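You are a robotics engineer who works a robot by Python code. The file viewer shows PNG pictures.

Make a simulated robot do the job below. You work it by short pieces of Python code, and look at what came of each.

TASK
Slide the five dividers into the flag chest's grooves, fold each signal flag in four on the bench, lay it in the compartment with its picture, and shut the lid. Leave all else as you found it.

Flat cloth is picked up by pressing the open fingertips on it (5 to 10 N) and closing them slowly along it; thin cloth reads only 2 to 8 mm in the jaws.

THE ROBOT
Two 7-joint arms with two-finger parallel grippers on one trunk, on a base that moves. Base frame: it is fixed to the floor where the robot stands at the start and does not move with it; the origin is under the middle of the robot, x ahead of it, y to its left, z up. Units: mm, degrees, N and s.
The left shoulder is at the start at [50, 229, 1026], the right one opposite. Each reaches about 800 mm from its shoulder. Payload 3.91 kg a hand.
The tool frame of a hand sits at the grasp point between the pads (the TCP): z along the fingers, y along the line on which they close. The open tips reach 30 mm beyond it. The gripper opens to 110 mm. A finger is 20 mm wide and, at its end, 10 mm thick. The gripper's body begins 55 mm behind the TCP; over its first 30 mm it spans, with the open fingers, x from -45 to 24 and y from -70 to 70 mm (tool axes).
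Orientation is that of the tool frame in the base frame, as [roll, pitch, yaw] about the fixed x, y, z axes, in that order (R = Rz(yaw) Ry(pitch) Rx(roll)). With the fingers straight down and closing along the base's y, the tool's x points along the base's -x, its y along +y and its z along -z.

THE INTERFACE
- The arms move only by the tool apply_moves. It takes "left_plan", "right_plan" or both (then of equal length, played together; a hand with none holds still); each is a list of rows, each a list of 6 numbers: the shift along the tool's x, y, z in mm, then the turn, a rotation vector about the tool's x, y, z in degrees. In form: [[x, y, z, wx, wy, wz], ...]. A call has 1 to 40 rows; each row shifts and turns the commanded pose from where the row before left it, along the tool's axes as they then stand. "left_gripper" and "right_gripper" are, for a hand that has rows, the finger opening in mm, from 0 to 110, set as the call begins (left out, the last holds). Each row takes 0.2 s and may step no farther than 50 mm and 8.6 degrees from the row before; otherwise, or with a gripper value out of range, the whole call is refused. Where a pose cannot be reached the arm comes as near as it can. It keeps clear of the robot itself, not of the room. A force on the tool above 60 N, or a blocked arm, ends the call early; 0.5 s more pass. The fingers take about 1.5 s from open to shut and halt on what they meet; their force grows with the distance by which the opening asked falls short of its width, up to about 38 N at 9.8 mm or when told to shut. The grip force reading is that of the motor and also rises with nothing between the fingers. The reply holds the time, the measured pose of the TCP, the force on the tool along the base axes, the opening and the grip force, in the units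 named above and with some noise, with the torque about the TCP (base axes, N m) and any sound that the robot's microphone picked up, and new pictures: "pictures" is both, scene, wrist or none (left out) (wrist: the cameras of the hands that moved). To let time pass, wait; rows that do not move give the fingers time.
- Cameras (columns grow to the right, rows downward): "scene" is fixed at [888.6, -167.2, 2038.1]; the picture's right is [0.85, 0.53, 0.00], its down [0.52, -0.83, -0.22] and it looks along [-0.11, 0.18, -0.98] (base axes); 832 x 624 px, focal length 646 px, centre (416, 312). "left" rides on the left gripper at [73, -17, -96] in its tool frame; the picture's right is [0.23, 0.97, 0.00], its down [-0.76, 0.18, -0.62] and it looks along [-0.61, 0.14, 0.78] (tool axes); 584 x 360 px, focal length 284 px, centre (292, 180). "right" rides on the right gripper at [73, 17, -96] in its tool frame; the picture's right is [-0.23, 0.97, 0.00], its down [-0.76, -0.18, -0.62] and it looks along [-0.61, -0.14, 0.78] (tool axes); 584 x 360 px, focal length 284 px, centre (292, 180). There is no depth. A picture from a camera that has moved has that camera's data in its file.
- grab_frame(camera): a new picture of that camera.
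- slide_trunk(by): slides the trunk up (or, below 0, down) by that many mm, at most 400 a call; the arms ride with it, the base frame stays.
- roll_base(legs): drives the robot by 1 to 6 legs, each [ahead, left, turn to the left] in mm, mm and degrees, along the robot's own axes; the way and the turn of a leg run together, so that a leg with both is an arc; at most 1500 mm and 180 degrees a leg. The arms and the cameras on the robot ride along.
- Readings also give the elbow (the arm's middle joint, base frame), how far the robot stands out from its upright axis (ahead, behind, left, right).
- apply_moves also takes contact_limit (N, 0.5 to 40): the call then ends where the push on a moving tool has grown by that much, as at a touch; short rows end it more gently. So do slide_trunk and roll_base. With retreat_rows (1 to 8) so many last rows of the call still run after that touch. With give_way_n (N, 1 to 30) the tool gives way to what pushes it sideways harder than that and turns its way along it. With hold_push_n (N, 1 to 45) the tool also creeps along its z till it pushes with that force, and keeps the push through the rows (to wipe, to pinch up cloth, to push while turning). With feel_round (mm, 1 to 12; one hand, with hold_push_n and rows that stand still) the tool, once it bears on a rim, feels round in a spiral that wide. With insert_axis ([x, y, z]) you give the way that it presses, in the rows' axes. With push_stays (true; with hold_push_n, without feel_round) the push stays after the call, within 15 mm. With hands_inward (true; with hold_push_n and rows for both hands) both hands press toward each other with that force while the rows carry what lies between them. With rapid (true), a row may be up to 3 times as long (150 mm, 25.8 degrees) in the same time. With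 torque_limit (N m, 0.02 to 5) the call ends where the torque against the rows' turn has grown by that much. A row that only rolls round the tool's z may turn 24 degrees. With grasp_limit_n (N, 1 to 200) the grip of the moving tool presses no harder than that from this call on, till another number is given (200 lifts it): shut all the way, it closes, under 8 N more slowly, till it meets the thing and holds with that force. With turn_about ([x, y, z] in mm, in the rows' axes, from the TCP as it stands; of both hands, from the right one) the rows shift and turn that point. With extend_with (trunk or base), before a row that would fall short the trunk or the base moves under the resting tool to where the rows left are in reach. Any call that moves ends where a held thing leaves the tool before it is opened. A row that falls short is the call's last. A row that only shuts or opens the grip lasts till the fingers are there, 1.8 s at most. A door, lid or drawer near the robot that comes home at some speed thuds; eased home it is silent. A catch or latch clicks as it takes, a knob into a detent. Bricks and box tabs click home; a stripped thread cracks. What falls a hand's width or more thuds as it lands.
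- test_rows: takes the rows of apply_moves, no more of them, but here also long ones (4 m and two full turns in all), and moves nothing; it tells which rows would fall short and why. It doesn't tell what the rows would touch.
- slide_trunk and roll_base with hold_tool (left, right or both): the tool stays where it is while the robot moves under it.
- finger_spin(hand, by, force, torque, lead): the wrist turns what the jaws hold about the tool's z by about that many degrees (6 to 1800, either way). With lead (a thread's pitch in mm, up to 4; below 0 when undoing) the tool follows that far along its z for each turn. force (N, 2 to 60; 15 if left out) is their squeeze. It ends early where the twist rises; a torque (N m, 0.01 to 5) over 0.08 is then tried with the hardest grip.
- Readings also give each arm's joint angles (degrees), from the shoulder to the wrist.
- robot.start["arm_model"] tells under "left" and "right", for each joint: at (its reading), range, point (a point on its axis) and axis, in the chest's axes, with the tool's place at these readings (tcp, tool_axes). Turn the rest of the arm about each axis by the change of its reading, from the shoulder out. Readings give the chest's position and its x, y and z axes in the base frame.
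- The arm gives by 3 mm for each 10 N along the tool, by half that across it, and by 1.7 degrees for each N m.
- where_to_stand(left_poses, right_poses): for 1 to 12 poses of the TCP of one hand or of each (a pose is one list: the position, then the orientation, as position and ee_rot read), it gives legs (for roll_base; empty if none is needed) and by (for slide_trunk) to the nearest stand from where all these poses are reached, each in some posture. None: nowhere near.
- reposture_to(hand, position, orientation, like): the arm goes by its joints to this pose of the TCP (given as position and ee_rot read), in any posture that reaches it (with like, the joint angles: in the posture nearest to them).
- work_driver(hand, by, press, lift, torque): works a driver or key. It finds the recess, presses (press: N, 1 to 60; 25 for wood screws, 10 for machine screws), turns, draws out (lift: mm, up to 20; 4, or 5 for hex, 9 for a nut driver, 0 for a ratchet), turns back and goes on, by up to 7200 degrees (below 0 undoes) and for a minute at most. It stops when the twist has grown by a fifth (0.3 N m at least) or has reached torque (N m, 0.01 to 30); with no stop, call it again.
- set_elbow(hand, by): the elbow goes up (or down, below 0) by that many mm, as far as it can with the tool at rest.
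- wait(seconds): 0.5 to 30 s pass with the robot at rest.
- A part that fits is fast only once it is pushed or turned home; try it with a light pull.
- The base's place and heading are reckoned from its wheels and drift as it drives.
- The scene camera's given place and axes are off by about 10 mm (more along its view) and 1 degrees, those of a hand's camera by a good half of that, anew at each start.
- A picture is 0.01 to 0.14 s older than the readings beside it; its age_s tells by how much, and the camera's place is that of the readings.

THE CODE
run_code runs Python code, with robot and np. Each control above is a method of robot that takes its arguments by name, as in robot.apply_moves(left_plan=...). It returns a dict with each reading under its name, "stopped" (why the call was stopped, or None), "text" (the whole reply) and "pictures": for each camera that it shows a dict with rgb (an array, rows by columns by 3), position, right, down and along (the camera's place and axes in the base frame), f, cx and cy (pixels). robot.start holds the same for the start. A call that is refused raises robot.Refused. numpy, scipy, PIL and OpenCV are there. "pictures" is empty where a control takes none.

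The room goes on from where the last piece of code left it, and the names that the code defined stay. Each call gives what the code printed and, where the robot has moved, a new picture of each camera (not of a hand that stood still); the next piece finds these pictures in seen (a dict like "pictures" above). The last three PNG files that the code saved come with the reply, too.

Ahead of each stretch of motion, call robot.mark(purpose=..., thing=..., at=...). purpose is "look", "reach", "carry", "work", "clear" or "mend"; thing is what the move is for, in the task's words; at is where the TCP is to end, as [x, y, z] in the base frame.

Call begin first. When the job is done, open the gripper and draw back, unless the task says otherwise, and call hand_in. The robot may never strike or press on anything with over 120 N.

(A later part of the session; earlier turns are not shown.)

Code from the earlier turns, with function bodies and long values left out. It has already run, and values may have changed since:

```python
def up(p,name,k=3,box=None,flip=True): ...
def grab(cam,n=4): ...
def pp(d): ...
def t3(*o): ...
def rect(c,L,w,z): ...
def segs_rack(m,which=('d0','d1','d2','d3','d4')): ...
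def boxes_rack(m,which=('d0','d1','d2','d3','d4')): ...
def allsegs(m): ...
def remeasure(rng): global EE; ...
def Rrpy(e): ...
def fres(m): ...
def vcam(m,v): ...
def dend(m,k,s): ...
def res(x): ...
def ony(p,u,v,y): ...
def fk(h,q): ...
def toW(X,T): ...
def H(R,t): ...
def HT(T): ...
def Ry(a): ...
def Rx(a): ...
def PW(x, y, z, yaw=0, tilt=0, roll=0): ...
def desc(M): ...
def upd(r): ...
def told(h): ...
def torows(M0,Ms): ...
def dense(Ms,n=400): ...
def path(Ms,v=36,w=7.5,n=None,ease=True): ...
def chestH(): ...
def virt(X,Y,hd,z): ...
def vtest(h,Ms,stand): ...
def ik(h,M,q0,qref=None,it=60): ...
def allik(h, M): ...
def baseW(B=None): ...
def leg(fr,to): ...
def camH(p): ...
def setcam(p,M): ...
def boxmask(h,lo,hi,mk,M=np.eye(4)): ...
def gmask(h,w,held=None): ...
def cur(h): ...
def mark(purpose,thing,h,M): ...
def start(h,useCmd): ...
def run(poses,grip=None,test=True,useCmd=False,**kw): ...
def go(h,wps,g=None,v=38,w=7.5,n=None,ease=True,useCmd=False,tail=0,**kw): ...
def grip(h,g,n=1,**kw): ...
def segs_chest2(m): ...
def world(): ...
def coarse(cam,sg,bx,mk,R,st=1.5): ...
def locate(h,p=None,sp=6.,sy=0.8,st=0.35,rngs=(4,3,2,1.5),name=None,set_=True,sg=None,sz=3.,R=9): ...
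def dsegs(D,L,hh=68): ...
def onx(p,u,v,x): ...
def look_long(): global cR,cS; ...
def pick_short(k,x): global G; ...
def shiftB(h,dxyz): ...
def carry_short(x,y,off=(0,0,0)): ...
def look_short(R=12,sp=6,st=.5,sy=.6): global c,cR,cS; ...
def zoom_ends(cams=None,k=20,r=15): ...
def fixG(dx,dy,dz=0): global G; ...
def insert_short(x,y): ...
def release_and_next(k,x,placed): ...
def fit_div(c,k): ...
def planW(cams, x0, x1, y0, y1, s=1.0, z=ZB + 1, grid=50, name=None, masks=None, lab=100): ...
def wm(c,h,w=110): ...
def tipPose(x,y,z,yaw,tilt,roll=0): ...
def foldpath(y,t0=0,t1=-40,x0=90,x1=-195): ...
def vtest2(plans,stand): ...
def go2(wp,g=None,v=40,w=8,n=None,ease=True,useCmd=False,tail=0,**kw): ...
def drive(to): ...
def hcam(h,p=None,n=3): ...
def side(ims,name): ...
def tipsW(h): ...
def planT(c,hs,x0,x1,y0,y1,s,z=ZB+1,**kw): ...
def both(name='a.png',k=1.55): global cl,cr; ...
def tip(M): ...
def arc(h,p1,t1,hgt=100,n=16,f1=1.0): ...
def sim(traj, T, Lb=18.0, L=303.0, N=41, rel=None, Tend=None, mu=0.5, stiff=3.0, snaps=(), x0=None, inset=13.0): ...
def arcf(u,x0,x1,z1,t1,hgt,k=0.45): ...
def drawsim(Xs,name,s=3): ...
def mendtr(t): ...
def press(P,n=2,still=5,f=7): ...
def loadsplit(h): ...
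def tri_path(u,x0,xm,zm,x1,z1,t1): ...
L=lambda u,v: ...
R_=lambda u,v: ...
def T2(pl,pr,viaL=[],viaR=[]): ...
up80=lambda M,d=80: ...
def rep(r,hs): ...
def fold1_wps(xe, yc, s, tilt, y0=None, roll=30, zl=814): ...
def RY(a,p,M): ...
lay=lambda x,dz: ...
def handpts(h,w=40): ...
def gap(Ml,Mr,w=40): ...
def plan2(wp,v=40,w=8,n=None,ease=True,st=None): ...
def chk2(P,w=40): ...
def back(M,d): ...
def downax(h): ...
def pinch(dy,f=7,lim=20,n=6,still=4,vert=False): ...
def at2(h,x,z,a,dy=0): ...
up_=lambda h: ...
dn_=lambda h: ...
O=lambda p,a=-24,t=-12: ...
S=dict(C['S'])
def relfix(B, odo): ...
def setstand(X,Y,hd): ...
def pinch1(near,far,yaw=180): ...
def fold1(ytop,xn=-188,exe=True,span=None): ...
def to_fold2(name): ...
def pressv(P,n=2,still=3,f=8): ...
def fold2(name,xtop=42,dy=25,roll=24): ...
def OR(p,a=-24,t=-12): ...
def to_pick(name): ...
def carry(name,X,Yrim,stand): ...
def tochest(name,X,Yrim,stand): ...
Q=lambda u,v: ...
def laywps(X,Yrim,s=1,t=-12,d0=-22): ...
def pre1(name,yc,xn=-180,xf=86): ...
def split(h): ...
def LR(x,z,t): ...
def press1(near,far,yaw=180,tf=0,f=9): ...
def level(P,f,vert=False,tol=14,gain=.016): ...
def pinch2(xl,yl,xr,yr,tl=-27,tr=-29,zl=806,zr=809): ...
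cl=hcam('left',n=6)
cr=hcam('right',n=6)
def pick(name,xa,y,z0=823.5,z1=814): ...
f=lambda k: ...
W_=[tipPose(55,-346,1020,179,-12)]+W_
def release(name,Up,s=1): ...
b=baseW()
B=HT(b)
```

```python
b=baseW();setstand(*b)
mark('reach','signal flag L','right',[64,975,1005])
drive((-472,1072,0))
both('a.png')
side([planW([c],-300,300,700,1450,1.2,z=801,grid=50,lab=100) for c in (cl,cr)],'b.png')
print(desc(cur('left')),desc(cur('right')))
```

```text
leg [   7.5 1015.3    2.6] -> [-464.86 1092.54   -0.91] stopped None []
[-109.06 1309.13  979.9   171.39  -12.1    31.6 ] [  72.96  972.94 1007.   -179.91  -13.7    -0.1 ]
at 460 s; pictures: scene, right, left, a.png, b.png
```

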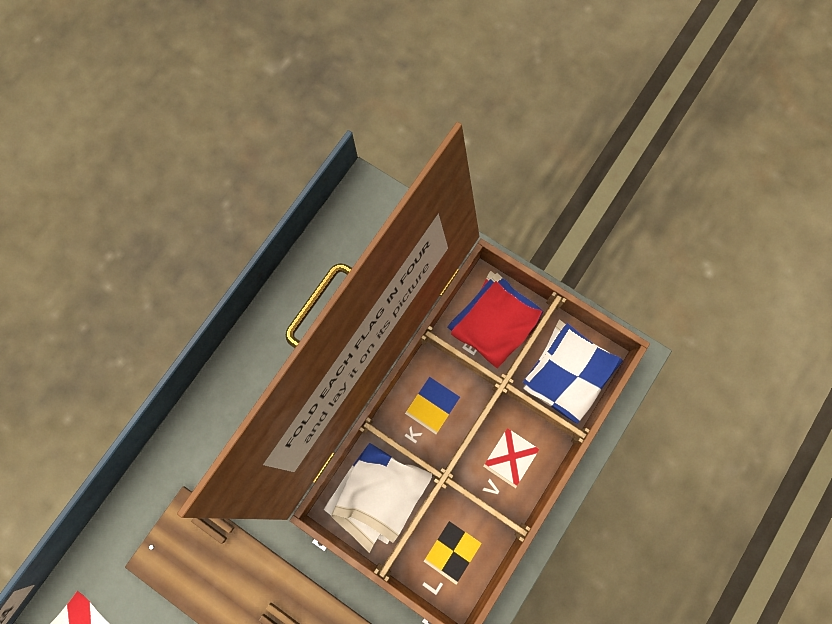

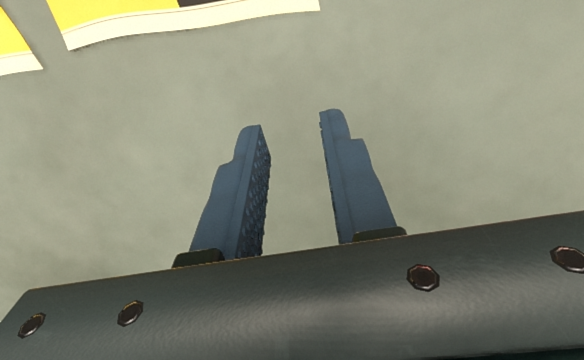

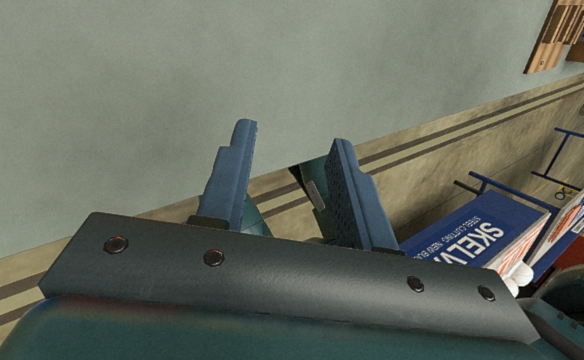

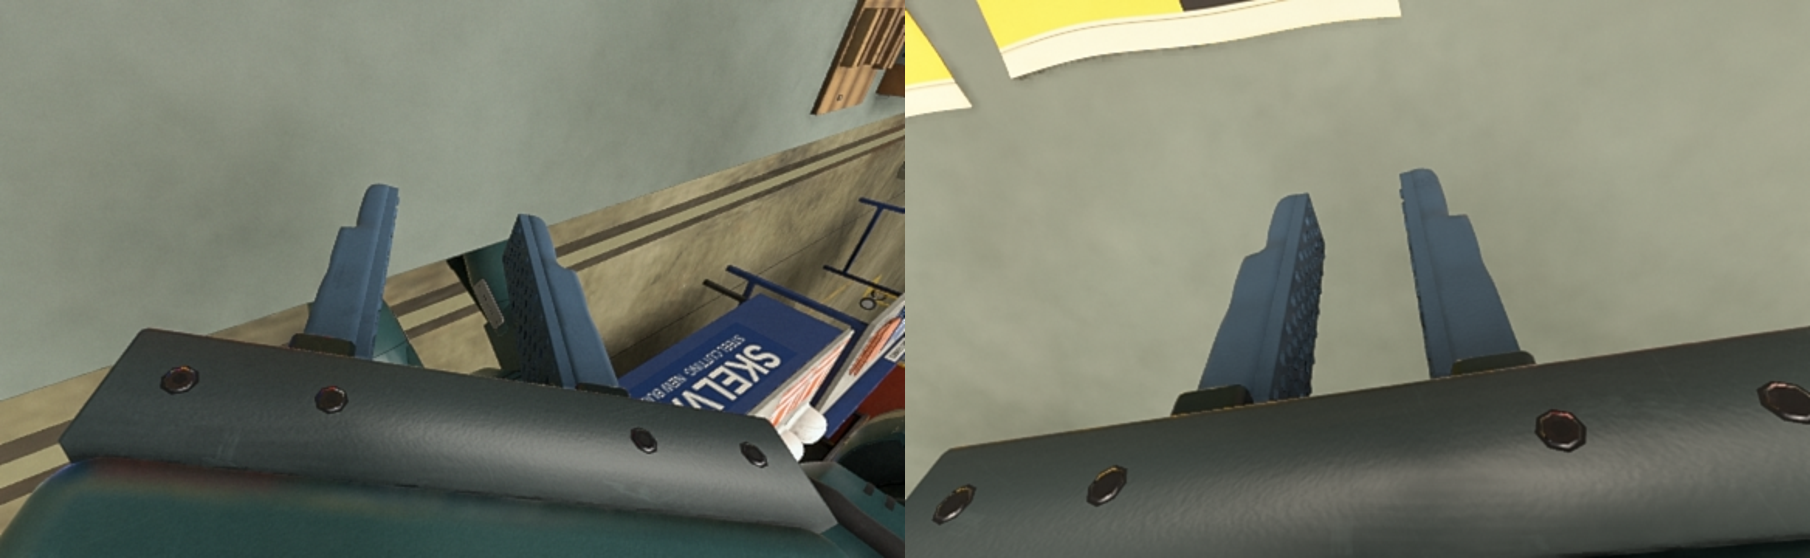

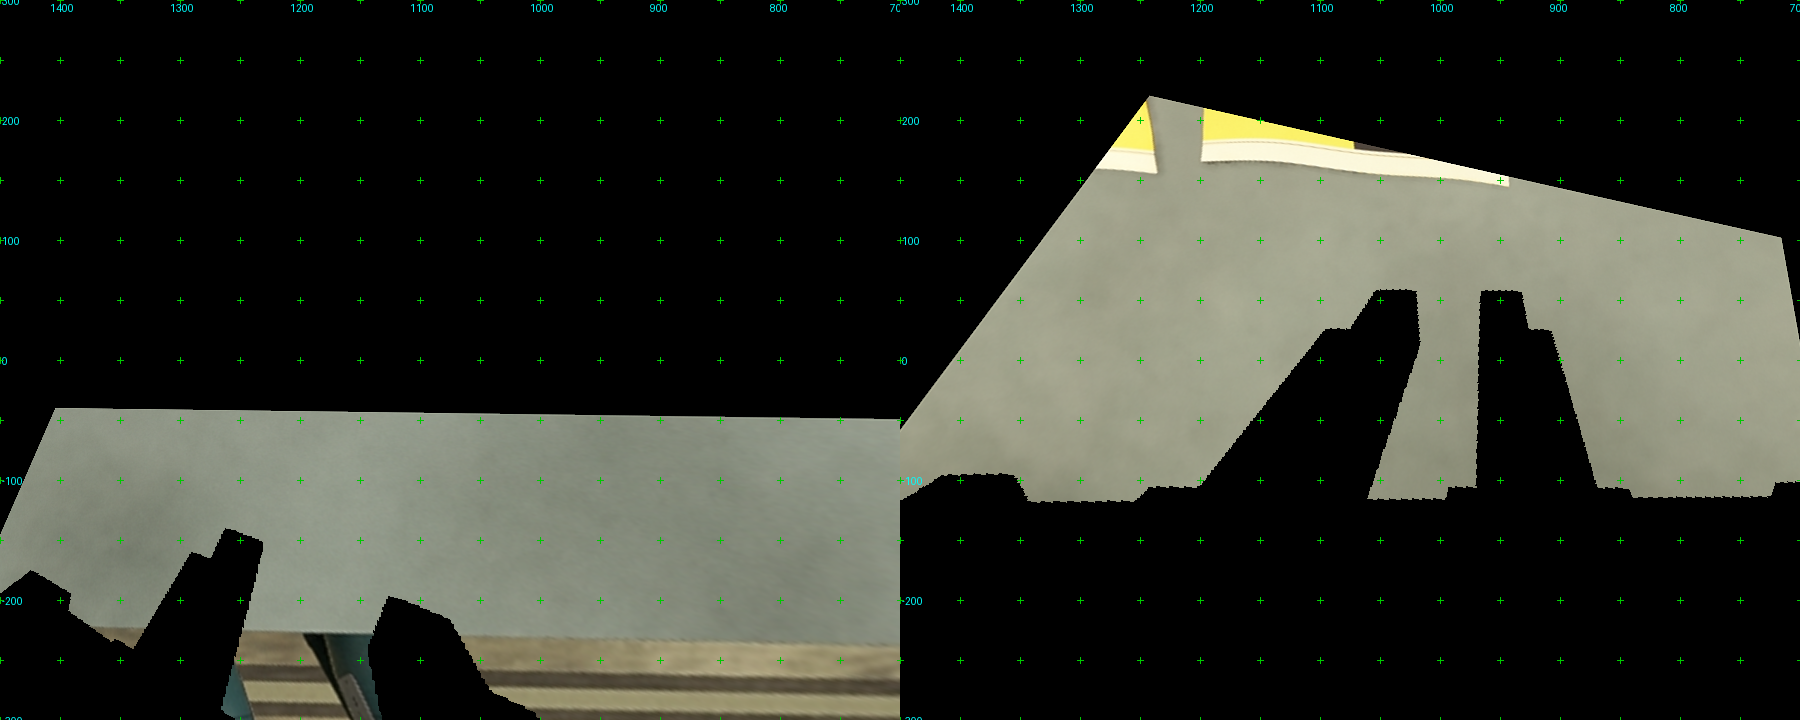

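```python
Rp=tipPose(172,1070,862,175.5,-13)
mark('reach','signal flag L','right',tipPose(176,1070,806,175.5,-13))
go('right',[Rp],g=52,v=40)
both('a.png')
planW([cr],60,280,900,1240,4,z=803,grid=20,lab=40,name='b.png');
```

```text
right [ 164.75 1070.56  891.7   175.39  -13.1     0.1 ] tip [ 171.5 1070.   862.5] F [-0.3  0.3  0.5] w 52.0 g 0.2 q [76, -2, -72, 43, -123, 83, 46] elb [-116.  890. 1076.]
t 461.5 chest z 1146.8 stopped: None []
at 461 s; pictures: scene, right, a.png, b.png
```

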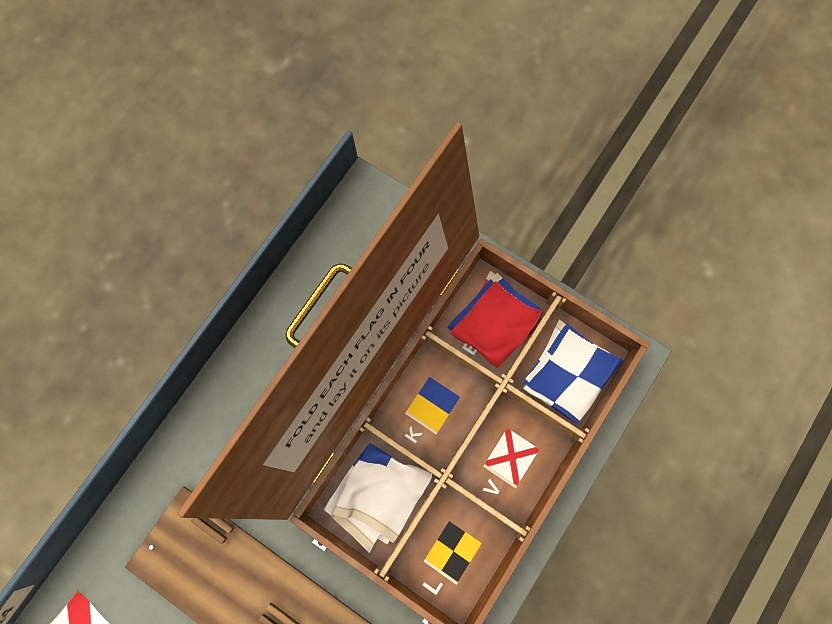

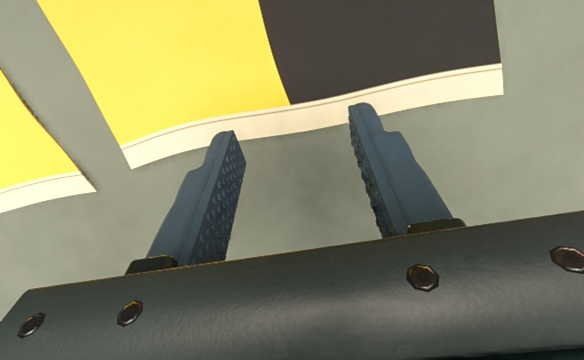

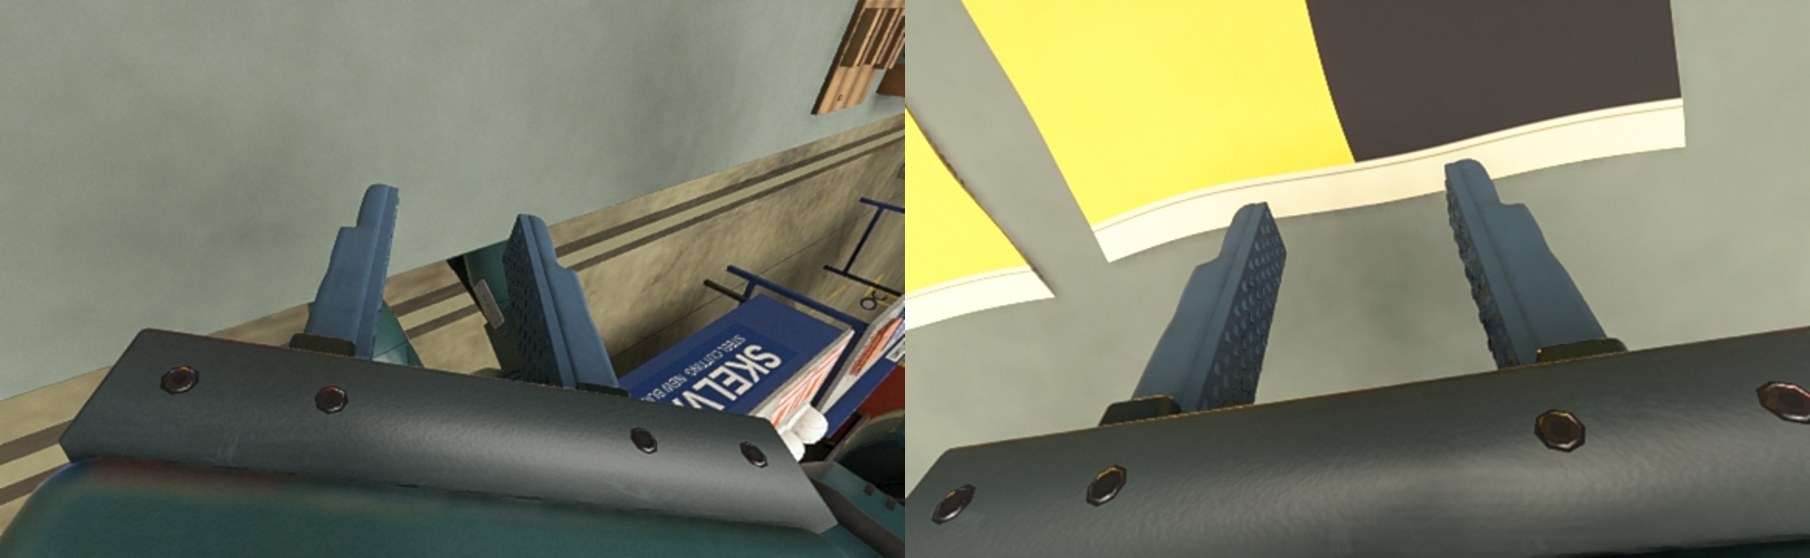

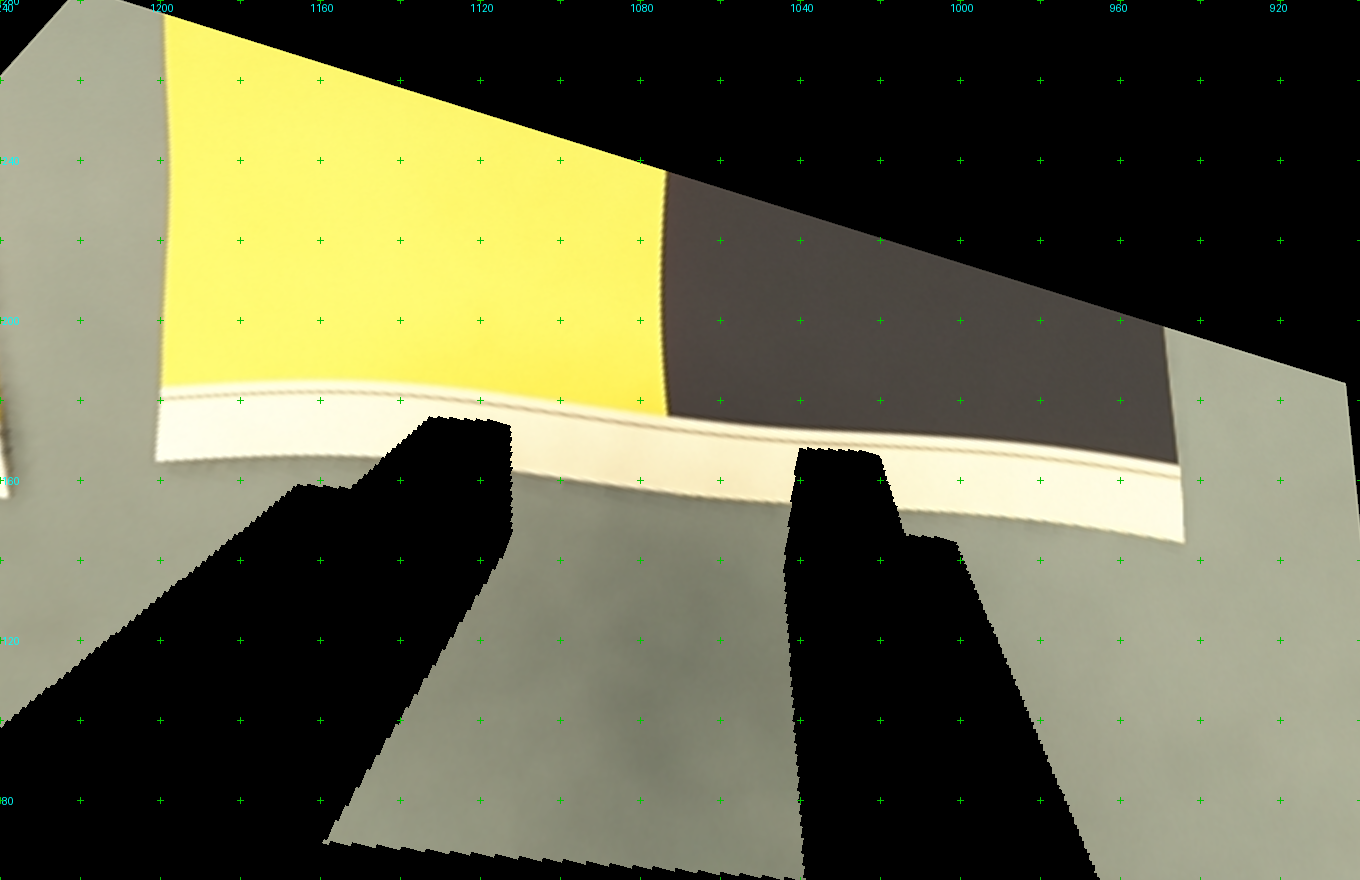

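```python
def pressN(h,x,y,z,yaw,tilt,roll=0,f=9):
    P={h:tipPose(x,y,z,yaw,tilt,roll)}
    go(h,[H(np.eye(3),[0,0,22])@P[h],H(np.eye(3),[0,0,6])@P[h]],v=30)
    pressv(P,f=f)
    s=level(P,f,vert=True);return P,s
P1,s=pressN('right',177,1072.5,807.5,175,-13,0.1)
both('a.png')
```

```text
right [ 170.78 1073.12  841.9   175.39  -13.2     0.1 ] tip [ 177.6 1072.5  812.7] F [-0.1  0.1  0.5] w 52.0 g 0.0 q [73, -6, -73, 33, -124, 75, 43] elb [-122.  914. 1060.]
t 462.6 chest z 1146.8 stopped: None []
right [ 170.54 1073.28  837.4   174.89  -12.6     0.1 ] tip [ 177.1 1072.6  808.1] F [-1.9 -1.4  9.4] w 51.7 g 0.1 q [73, -7, -73, 30, -123, 75, 42] elb [-124.  921. 1061.]
t 463.7 chest z 1146.7 stopped: None []
split {'right': -0.9}
at 464 s; pictures: scene, right, a.png
```

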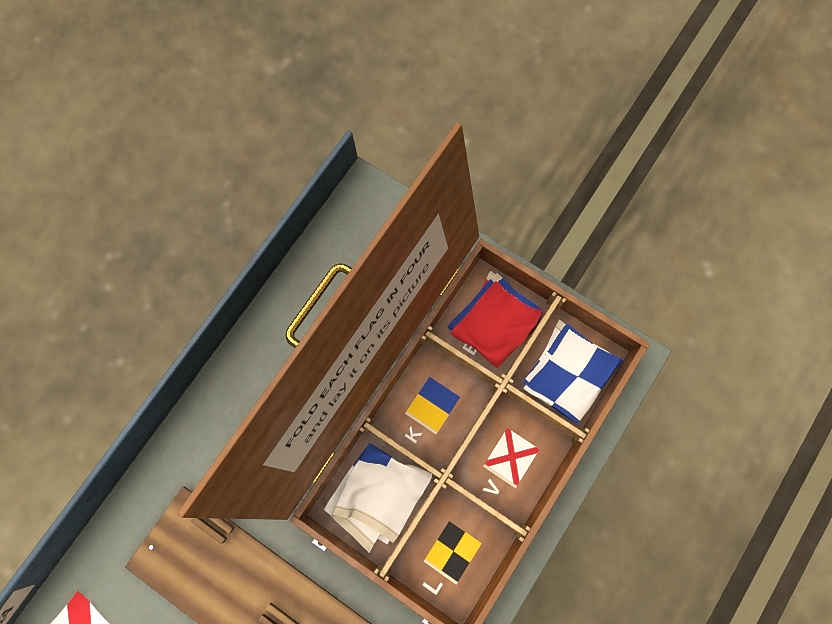

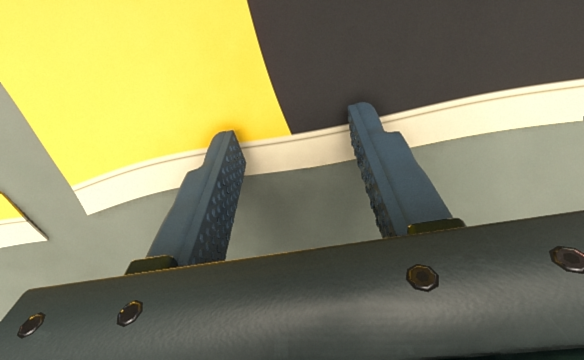

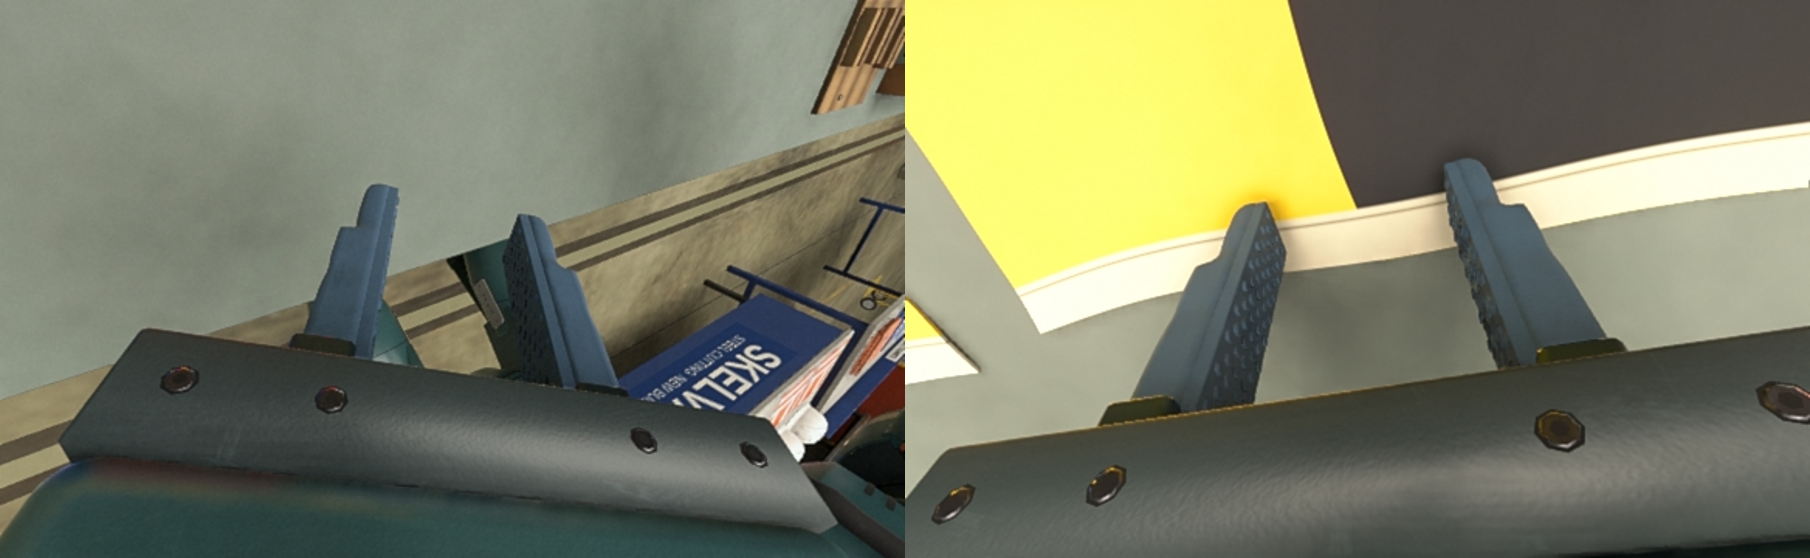

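```python
pinch({'right':0},f=9,n=1,still=4,vert=True)
both('a.png')
```

```text
right [ 170.97 1074.28  837.8   174.89  -13.1    -0.  ] tip [ 177.7 1073.7  808.6] F [-0.7  0.2  8.5] w 2.7 g 20.0 q [72, -7, -73, 31, -124, 75, 43] elb [-123.  919. 1060.]
t 467.1 chest z 1146.7 stopped: None []
at 467 s; pictures: scene, right, a.png
```

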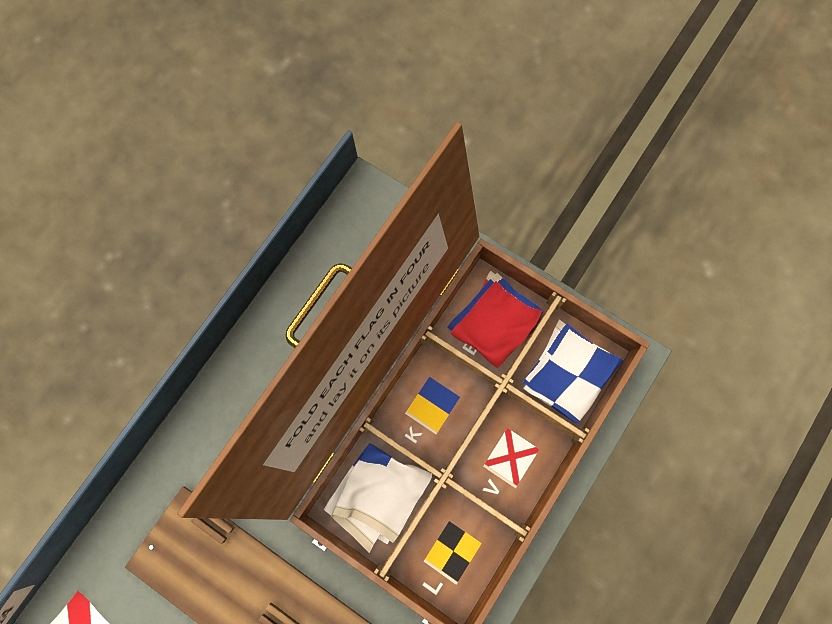

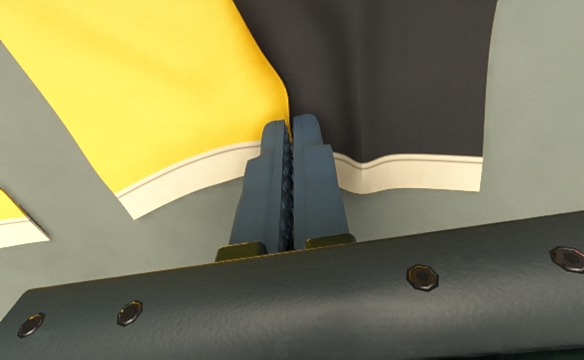

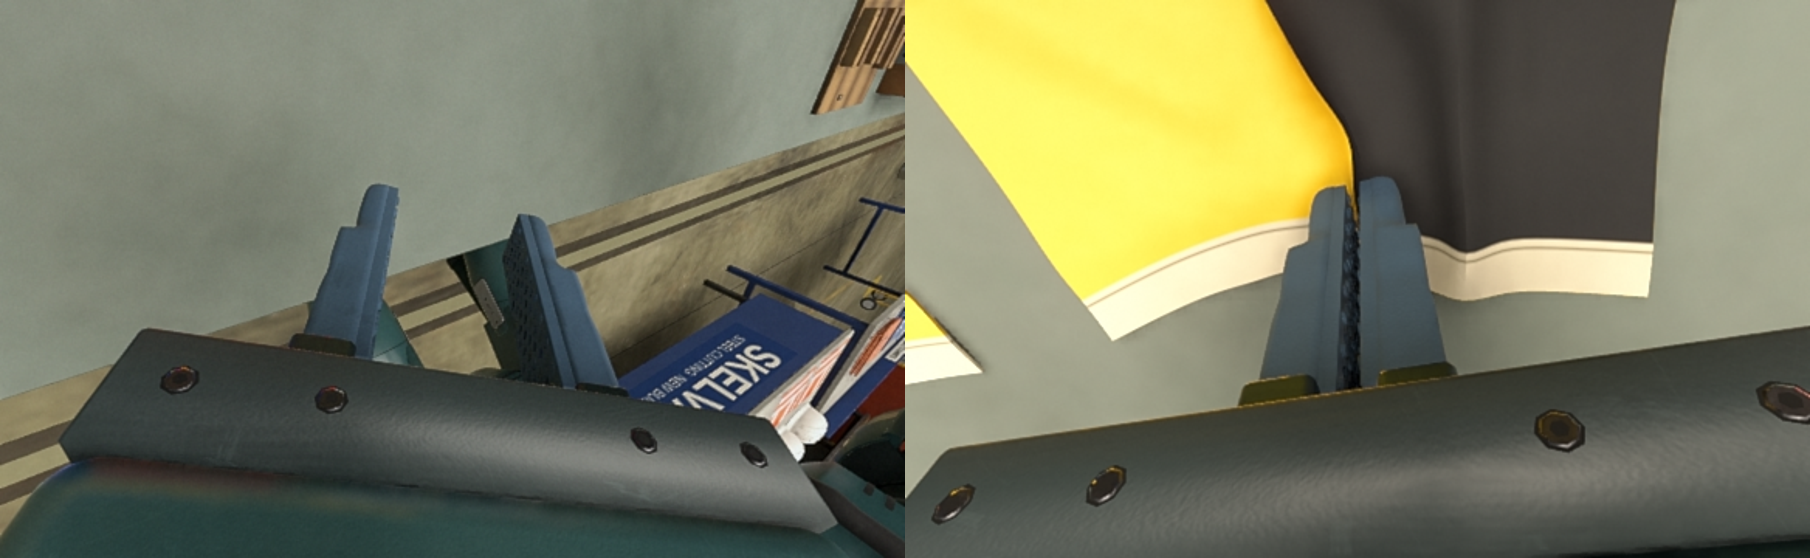

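```python
def dragplan(yn,xn=-176,tn=-8,yl=None):
    t=tip(cur('right'));d=desc(cur('right'));tl=tip(cur('left'));yl=yn if yl is None else yl
    yw=d[3]%360
    f=lambda k:t[:2]*(1-k)+k*np.array([xn,yn])
    R=[tipPose(*f(.03),817,yw,d[4]),tipPose(*f(.5),818,(yw+180)/2,(d[4]+tn)/2),tipPose(*f(1),815,180,tn)]
    L=[tipPose(tl[0]+110,tl[1]-12,948,174,-8,20),tipPose(xn+248,yl+170,925,178,-3,8),tipPose(xn+262,yl,880,180,0,0)]
    P=plan2({'right':R,'left':L},v=30)
    chk2(P,52);return P
P=dragplan(1070)
print(len(P['left']),tip(cur('left')))
```

```text
gaps [212, 171, 132, 104, 97, 90, 74, 58, 71, 55, 45, 63, 89, 109, 121]
every row is in reach
15 [-106.67 1292.48  955.42]
at 467 s; pictures: scene
```

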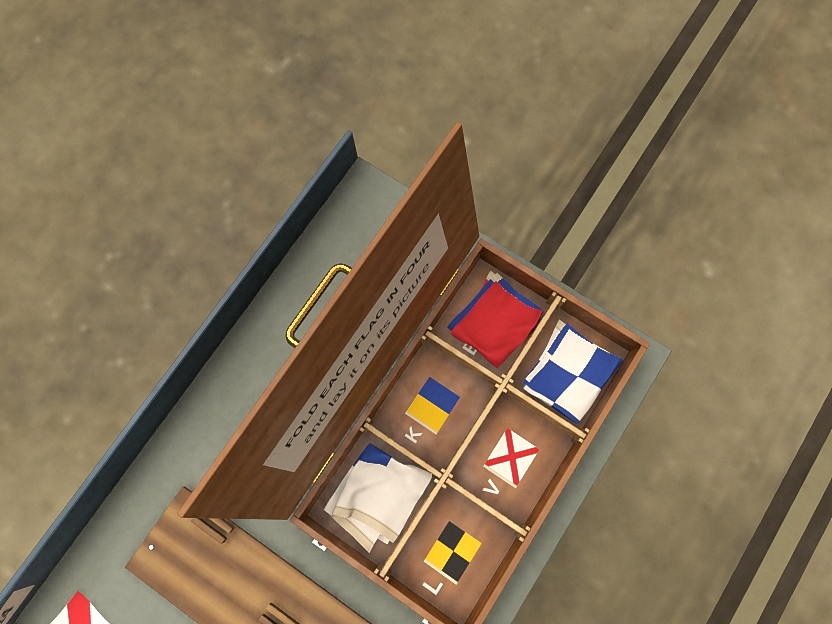

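```python
mark('carry','signal flag L','right',P['right'][-1])
run(P,{'left':52})
both('a.png')
side([planW([c],-260,160,1070-180,1070+180,2.4,z=801,grid=20,lab=40) for c in (cl,cr)],'b.png')
```

```text
right [-181.13 1069.88  841.1   179.59   -7.8     0.  ] tip [-177.1 1069.9  811.4] F [-0.2  0.3  0.1] w 2.4 g 19.3 q [58, 20, -88, 125, -128, 101, 100] elb [-166.  776.  988.]
left [  86.39 1070.04  909.4   179.89    0.2    -0.2 ] tip [  86.3 1070.1  879.4] F [-0.   0.2  0.1] w 52.4 g 0.1 q [96, -1, -114, 56, -70, 74, 53] elb [-101. 1291. 1175.]
t 470.6 chest z 1147.6 stopped: None []
at 471 s; pictures: scene, right, left, a.png, b.png
```

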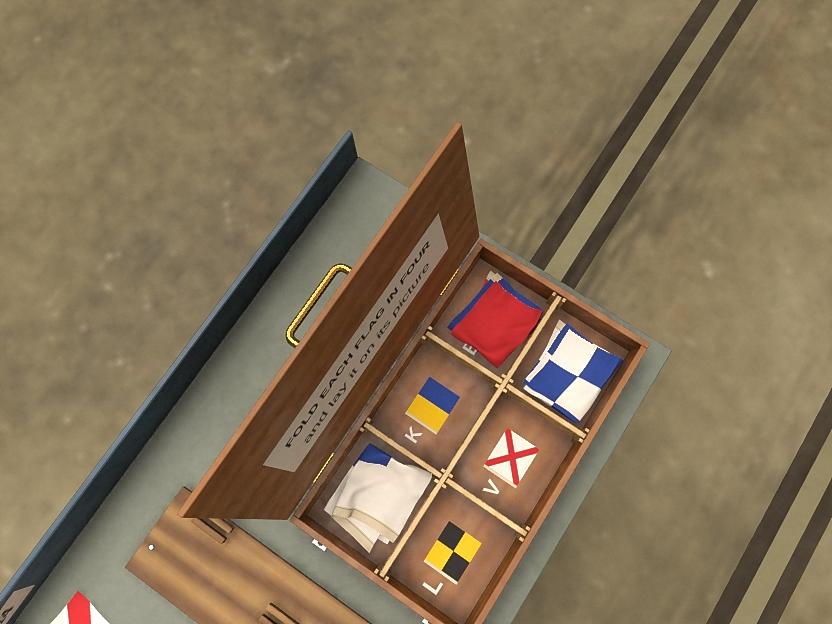

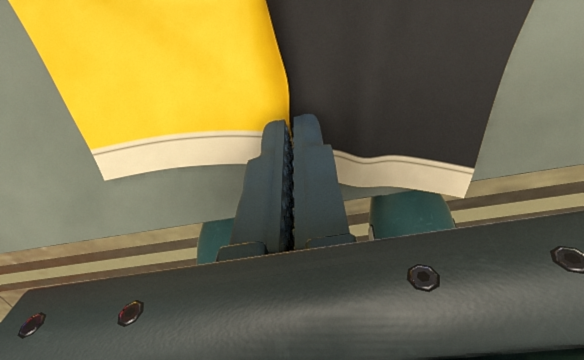

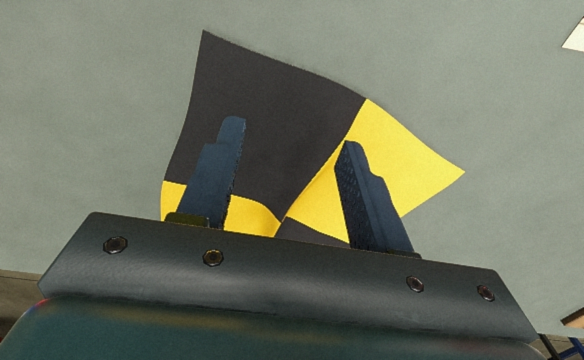

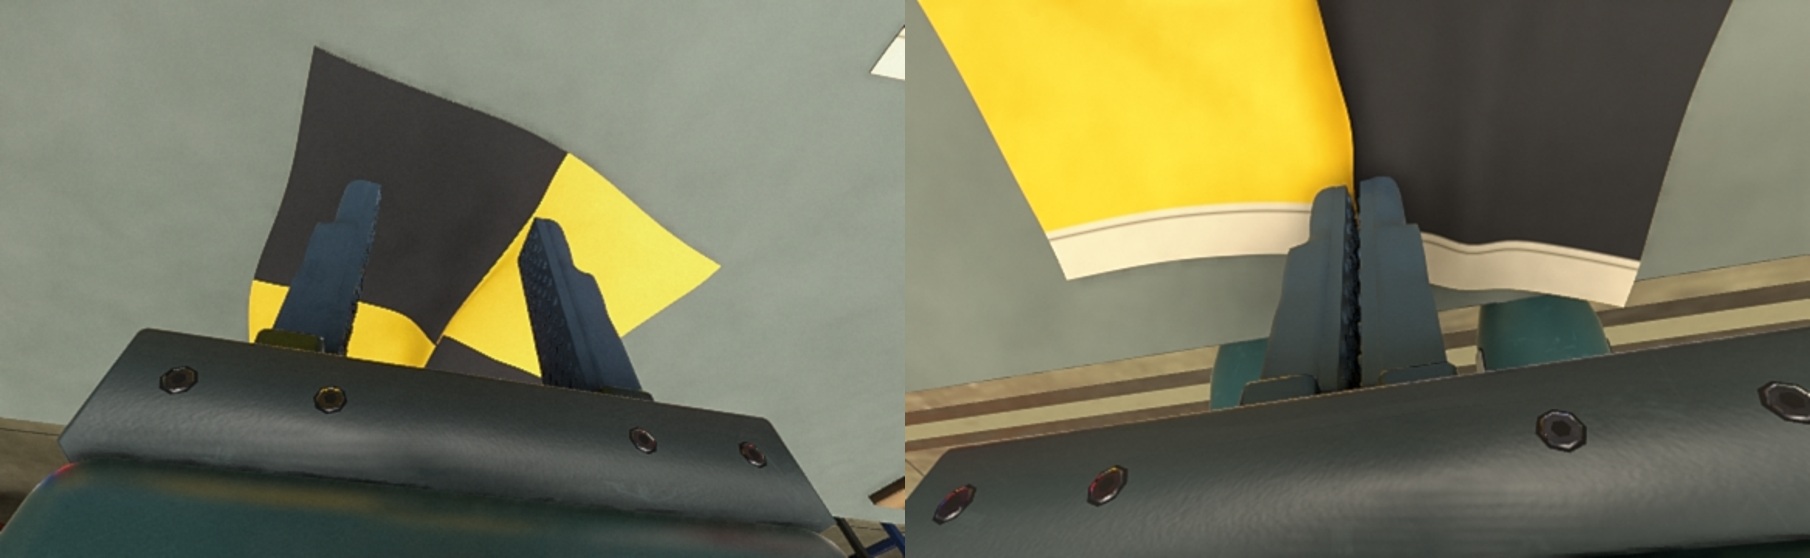

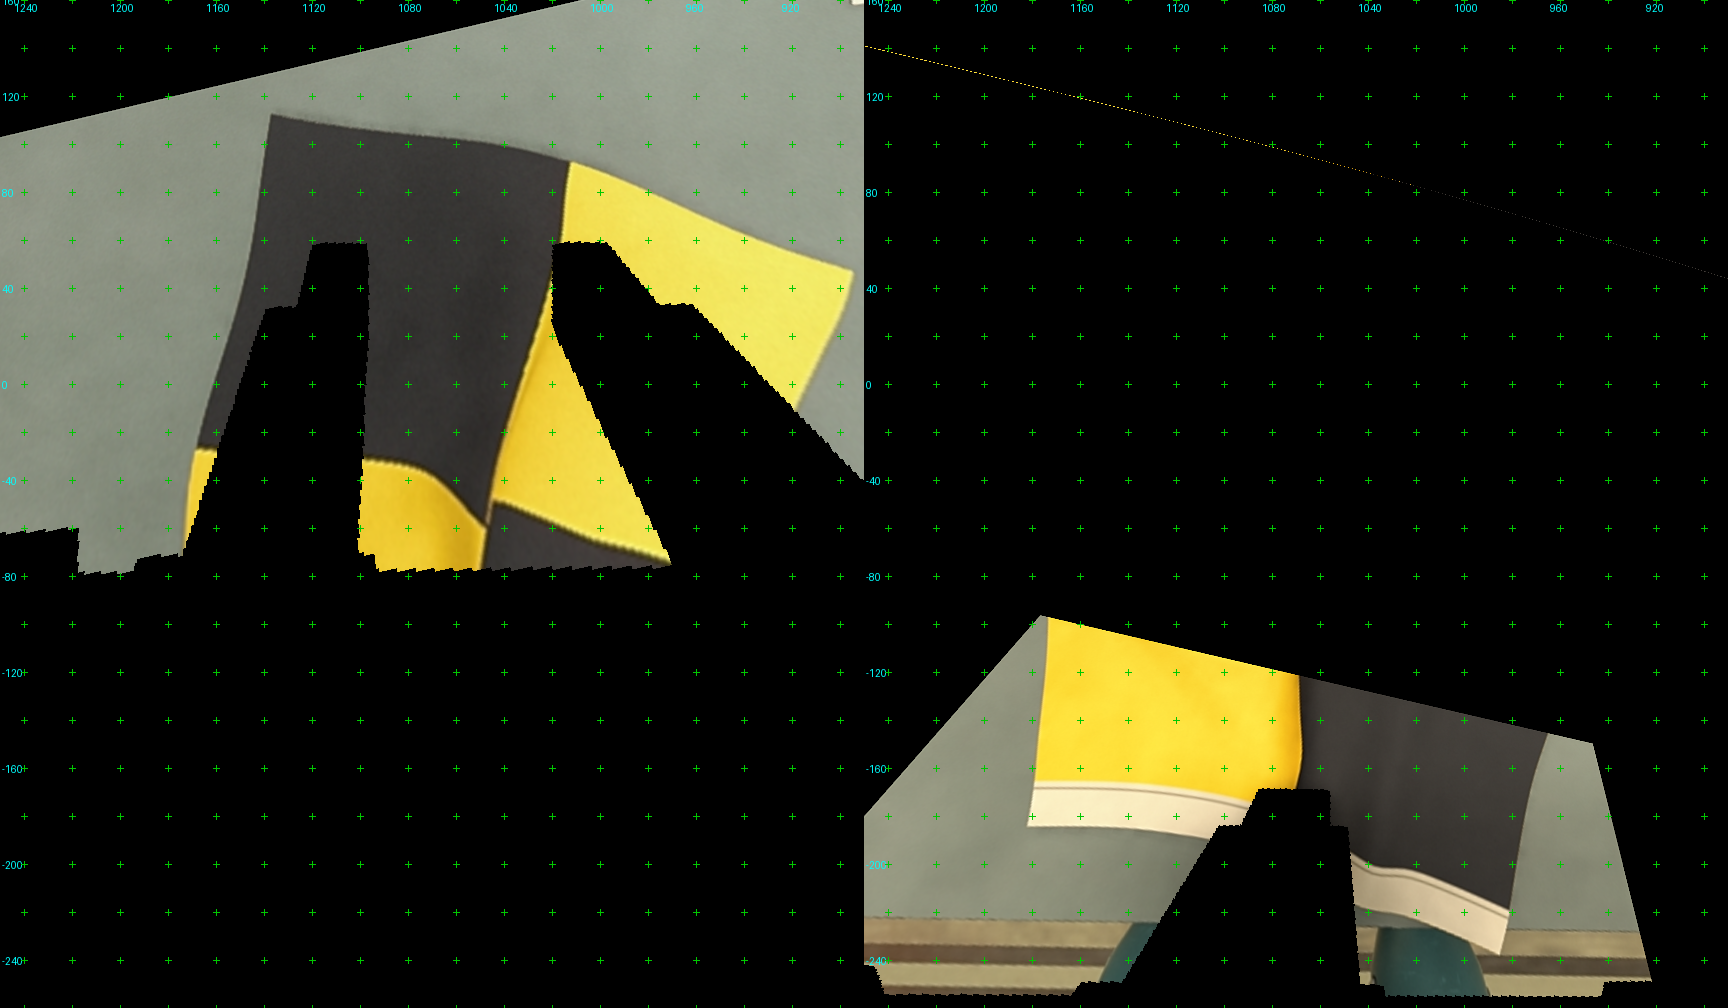

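```python
def pressF(h,x,y,z,yaw,tilt,roll=0,f=9):
    P={h:tipPose(x,y,z,yaw,tilt,roll)}
    go(h,[H(np.eye(3),[0,2,24])@P[h],H(np.eye(3),[0,0,6])@P[h]],v=30)
    pressv(P,f=f)
    s=level(P,f,vert=True);return P,s
mark('reach','signal flag L','left',tipPose(81,1017.5,803,165,-2))
P2,s=pressF('left',81,1017.5,803,165,-2,-.55)
both('a.png')
```

```text
left [  80.07 1017.25  839.7   165.19   -2.1    -0.4 ] tip [  81.2 1017.2  809.7] F [0.2 0.2 0. ] w 52.4 g 0.1 q [87, -11, -116, 44, -75, 69, 40] elb [-111. 1237. 1123.]
t 472.0 chest z 1147.5 stopped: None []
left [  80.43 1017.52  832.9   165.19   -2.2    -0.2 ] tip [  81.6 1017.3  802.9] F [ 0.6 -0.1  8.4] w 52.4 g 0.0 q [86, -12, -116, 43, -75, 69, 39] elb [-111. 1236. 1118.]
t 473.1 chest z 1147.5 stopped: None []
split {'left': 7.3}
at 473 s; pictures: scene, left, a.png
```

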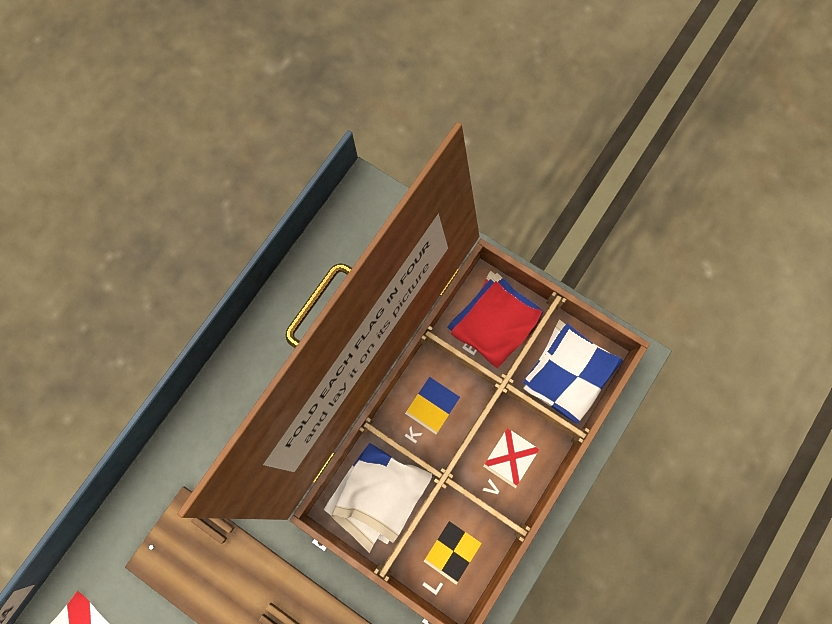

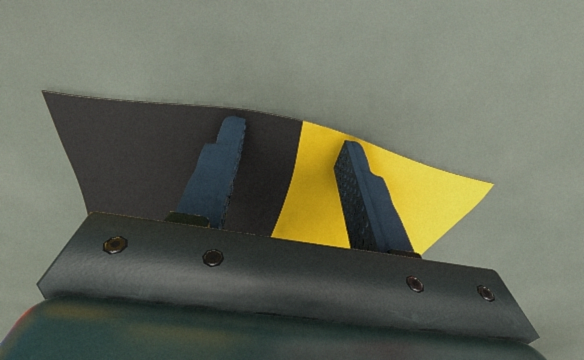

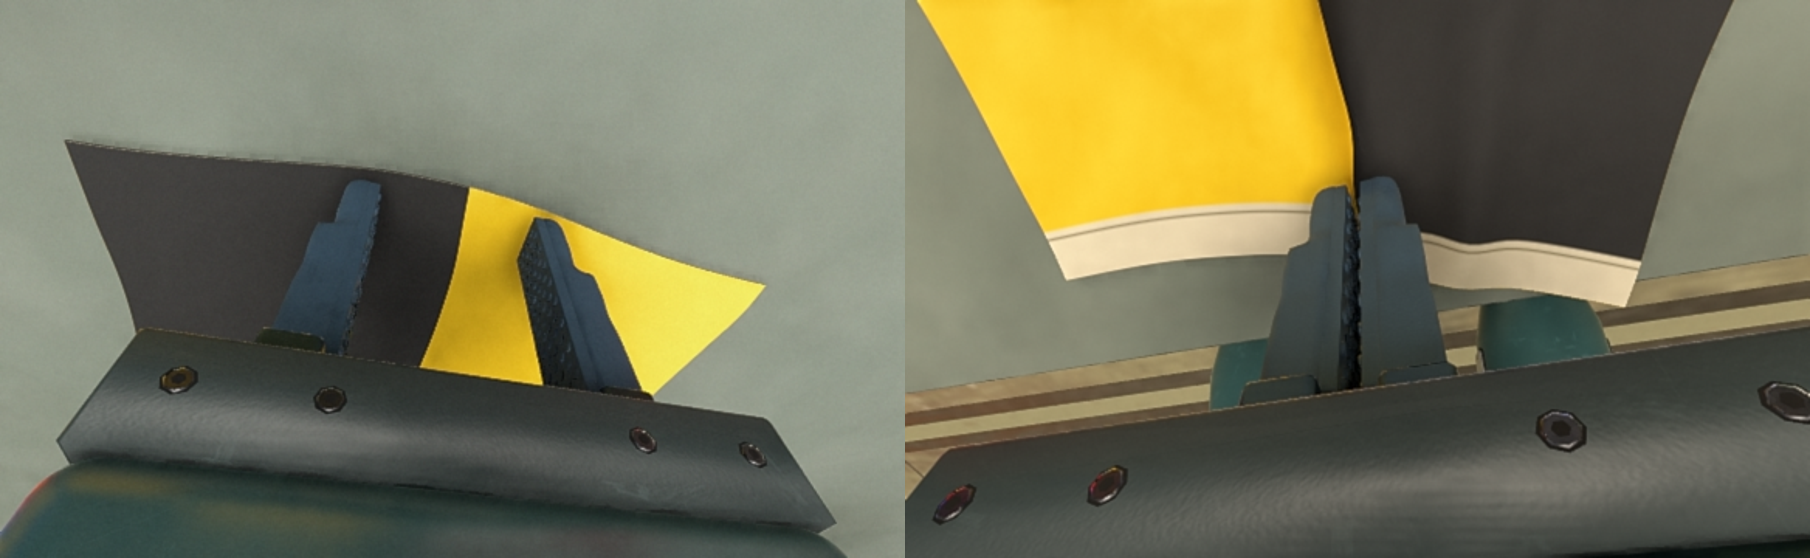

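```python
pinch({'left':0},f=9,n=1,still=4,vert=True)
both('a.png')
def fold1m(ytop,xn=-176,span=None,tn=-8,tf=-2,dzr=3):
    t={h:tip(cur(h)) for h in ('left','right')};d={h:desc(cur(h)) for h in t}
    if span is None: span=np.linalg.norm((t['right']-t['left'])[:2])-1
    xs={'right':xn,'left':xn+span};dz={'left':0,'right':dzr};tl={'right':tn,'left':tf};U={};D={}
    for h in t:
        yw=d[h][3]%360;f=lambda k:t[h][:2]*(1-k)+k*np.array([xs[h],ytop]);g=lambda k:d[h][4]*(1-k)+k*tl[h]
        U[h]=[tipPose(*f(.12),842+dz[h],yw+.12*(180-yw),g(.12),1),tipPose(*f(.65),908+dz[h],yw+.65*(180-yw),g(.65),6),tipPose(*f(1),938+dz[h],180,tl[h],9)]
        D[h]=[tipPose(xs[h],ytop+48,914+dz[h],180,tl[h],12),tipPose(xs[h],ytop+112,864+dz[h],180,tl[h],19),tipPose(xs[h],ytop+168,812+dz[h],180,tl[h],24)]
    A=plan2(U,v=26);B=plan2(D,v=26,st={h:U[h][-1] for h in U})
    P={h:A[h]+[A[h][-1]]+B[h] for h in A}
    print('span',span,[round(float(np.linalg.norm(tip(a)-tip(b))),0) for a,b in zip(P['left'],P['right'])])
    chk2(P,4);return P
print(baseW())
P=fold1m(1015,xn=-172)
```

```text
left [  80.03 1016.43  832.8   164.99   -2.1    -0.1 ] tip [  81.1 1016.2  802.8] F [-1.2 -0.6  8.1] w 2.7 g 19.7 q [86, -12, -116, 43, -75, 69, 39] elb [-112. 1234. 1118.]
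t 476.5 chest z 1147.6 stopped: None []
[-464.86 1092.54   -0.91]
span 263.0631400463188 [264.0, 263.0, 262.0, 262.0, 262.0, 262.0, 263.0, 263.0, 263.0, 263.0, 263.0, 263.0, 263.0, 263.0, 263.0, 263.0, 263.0, 263.0]
gaps [117, 117, 117, 116, 116, 116, 116, 116, 116, 116, 116, 116, 116, 115, 115, 115, 115, 115]
every row is in reach
at 477 s; pictures: scene, left, a.png
```

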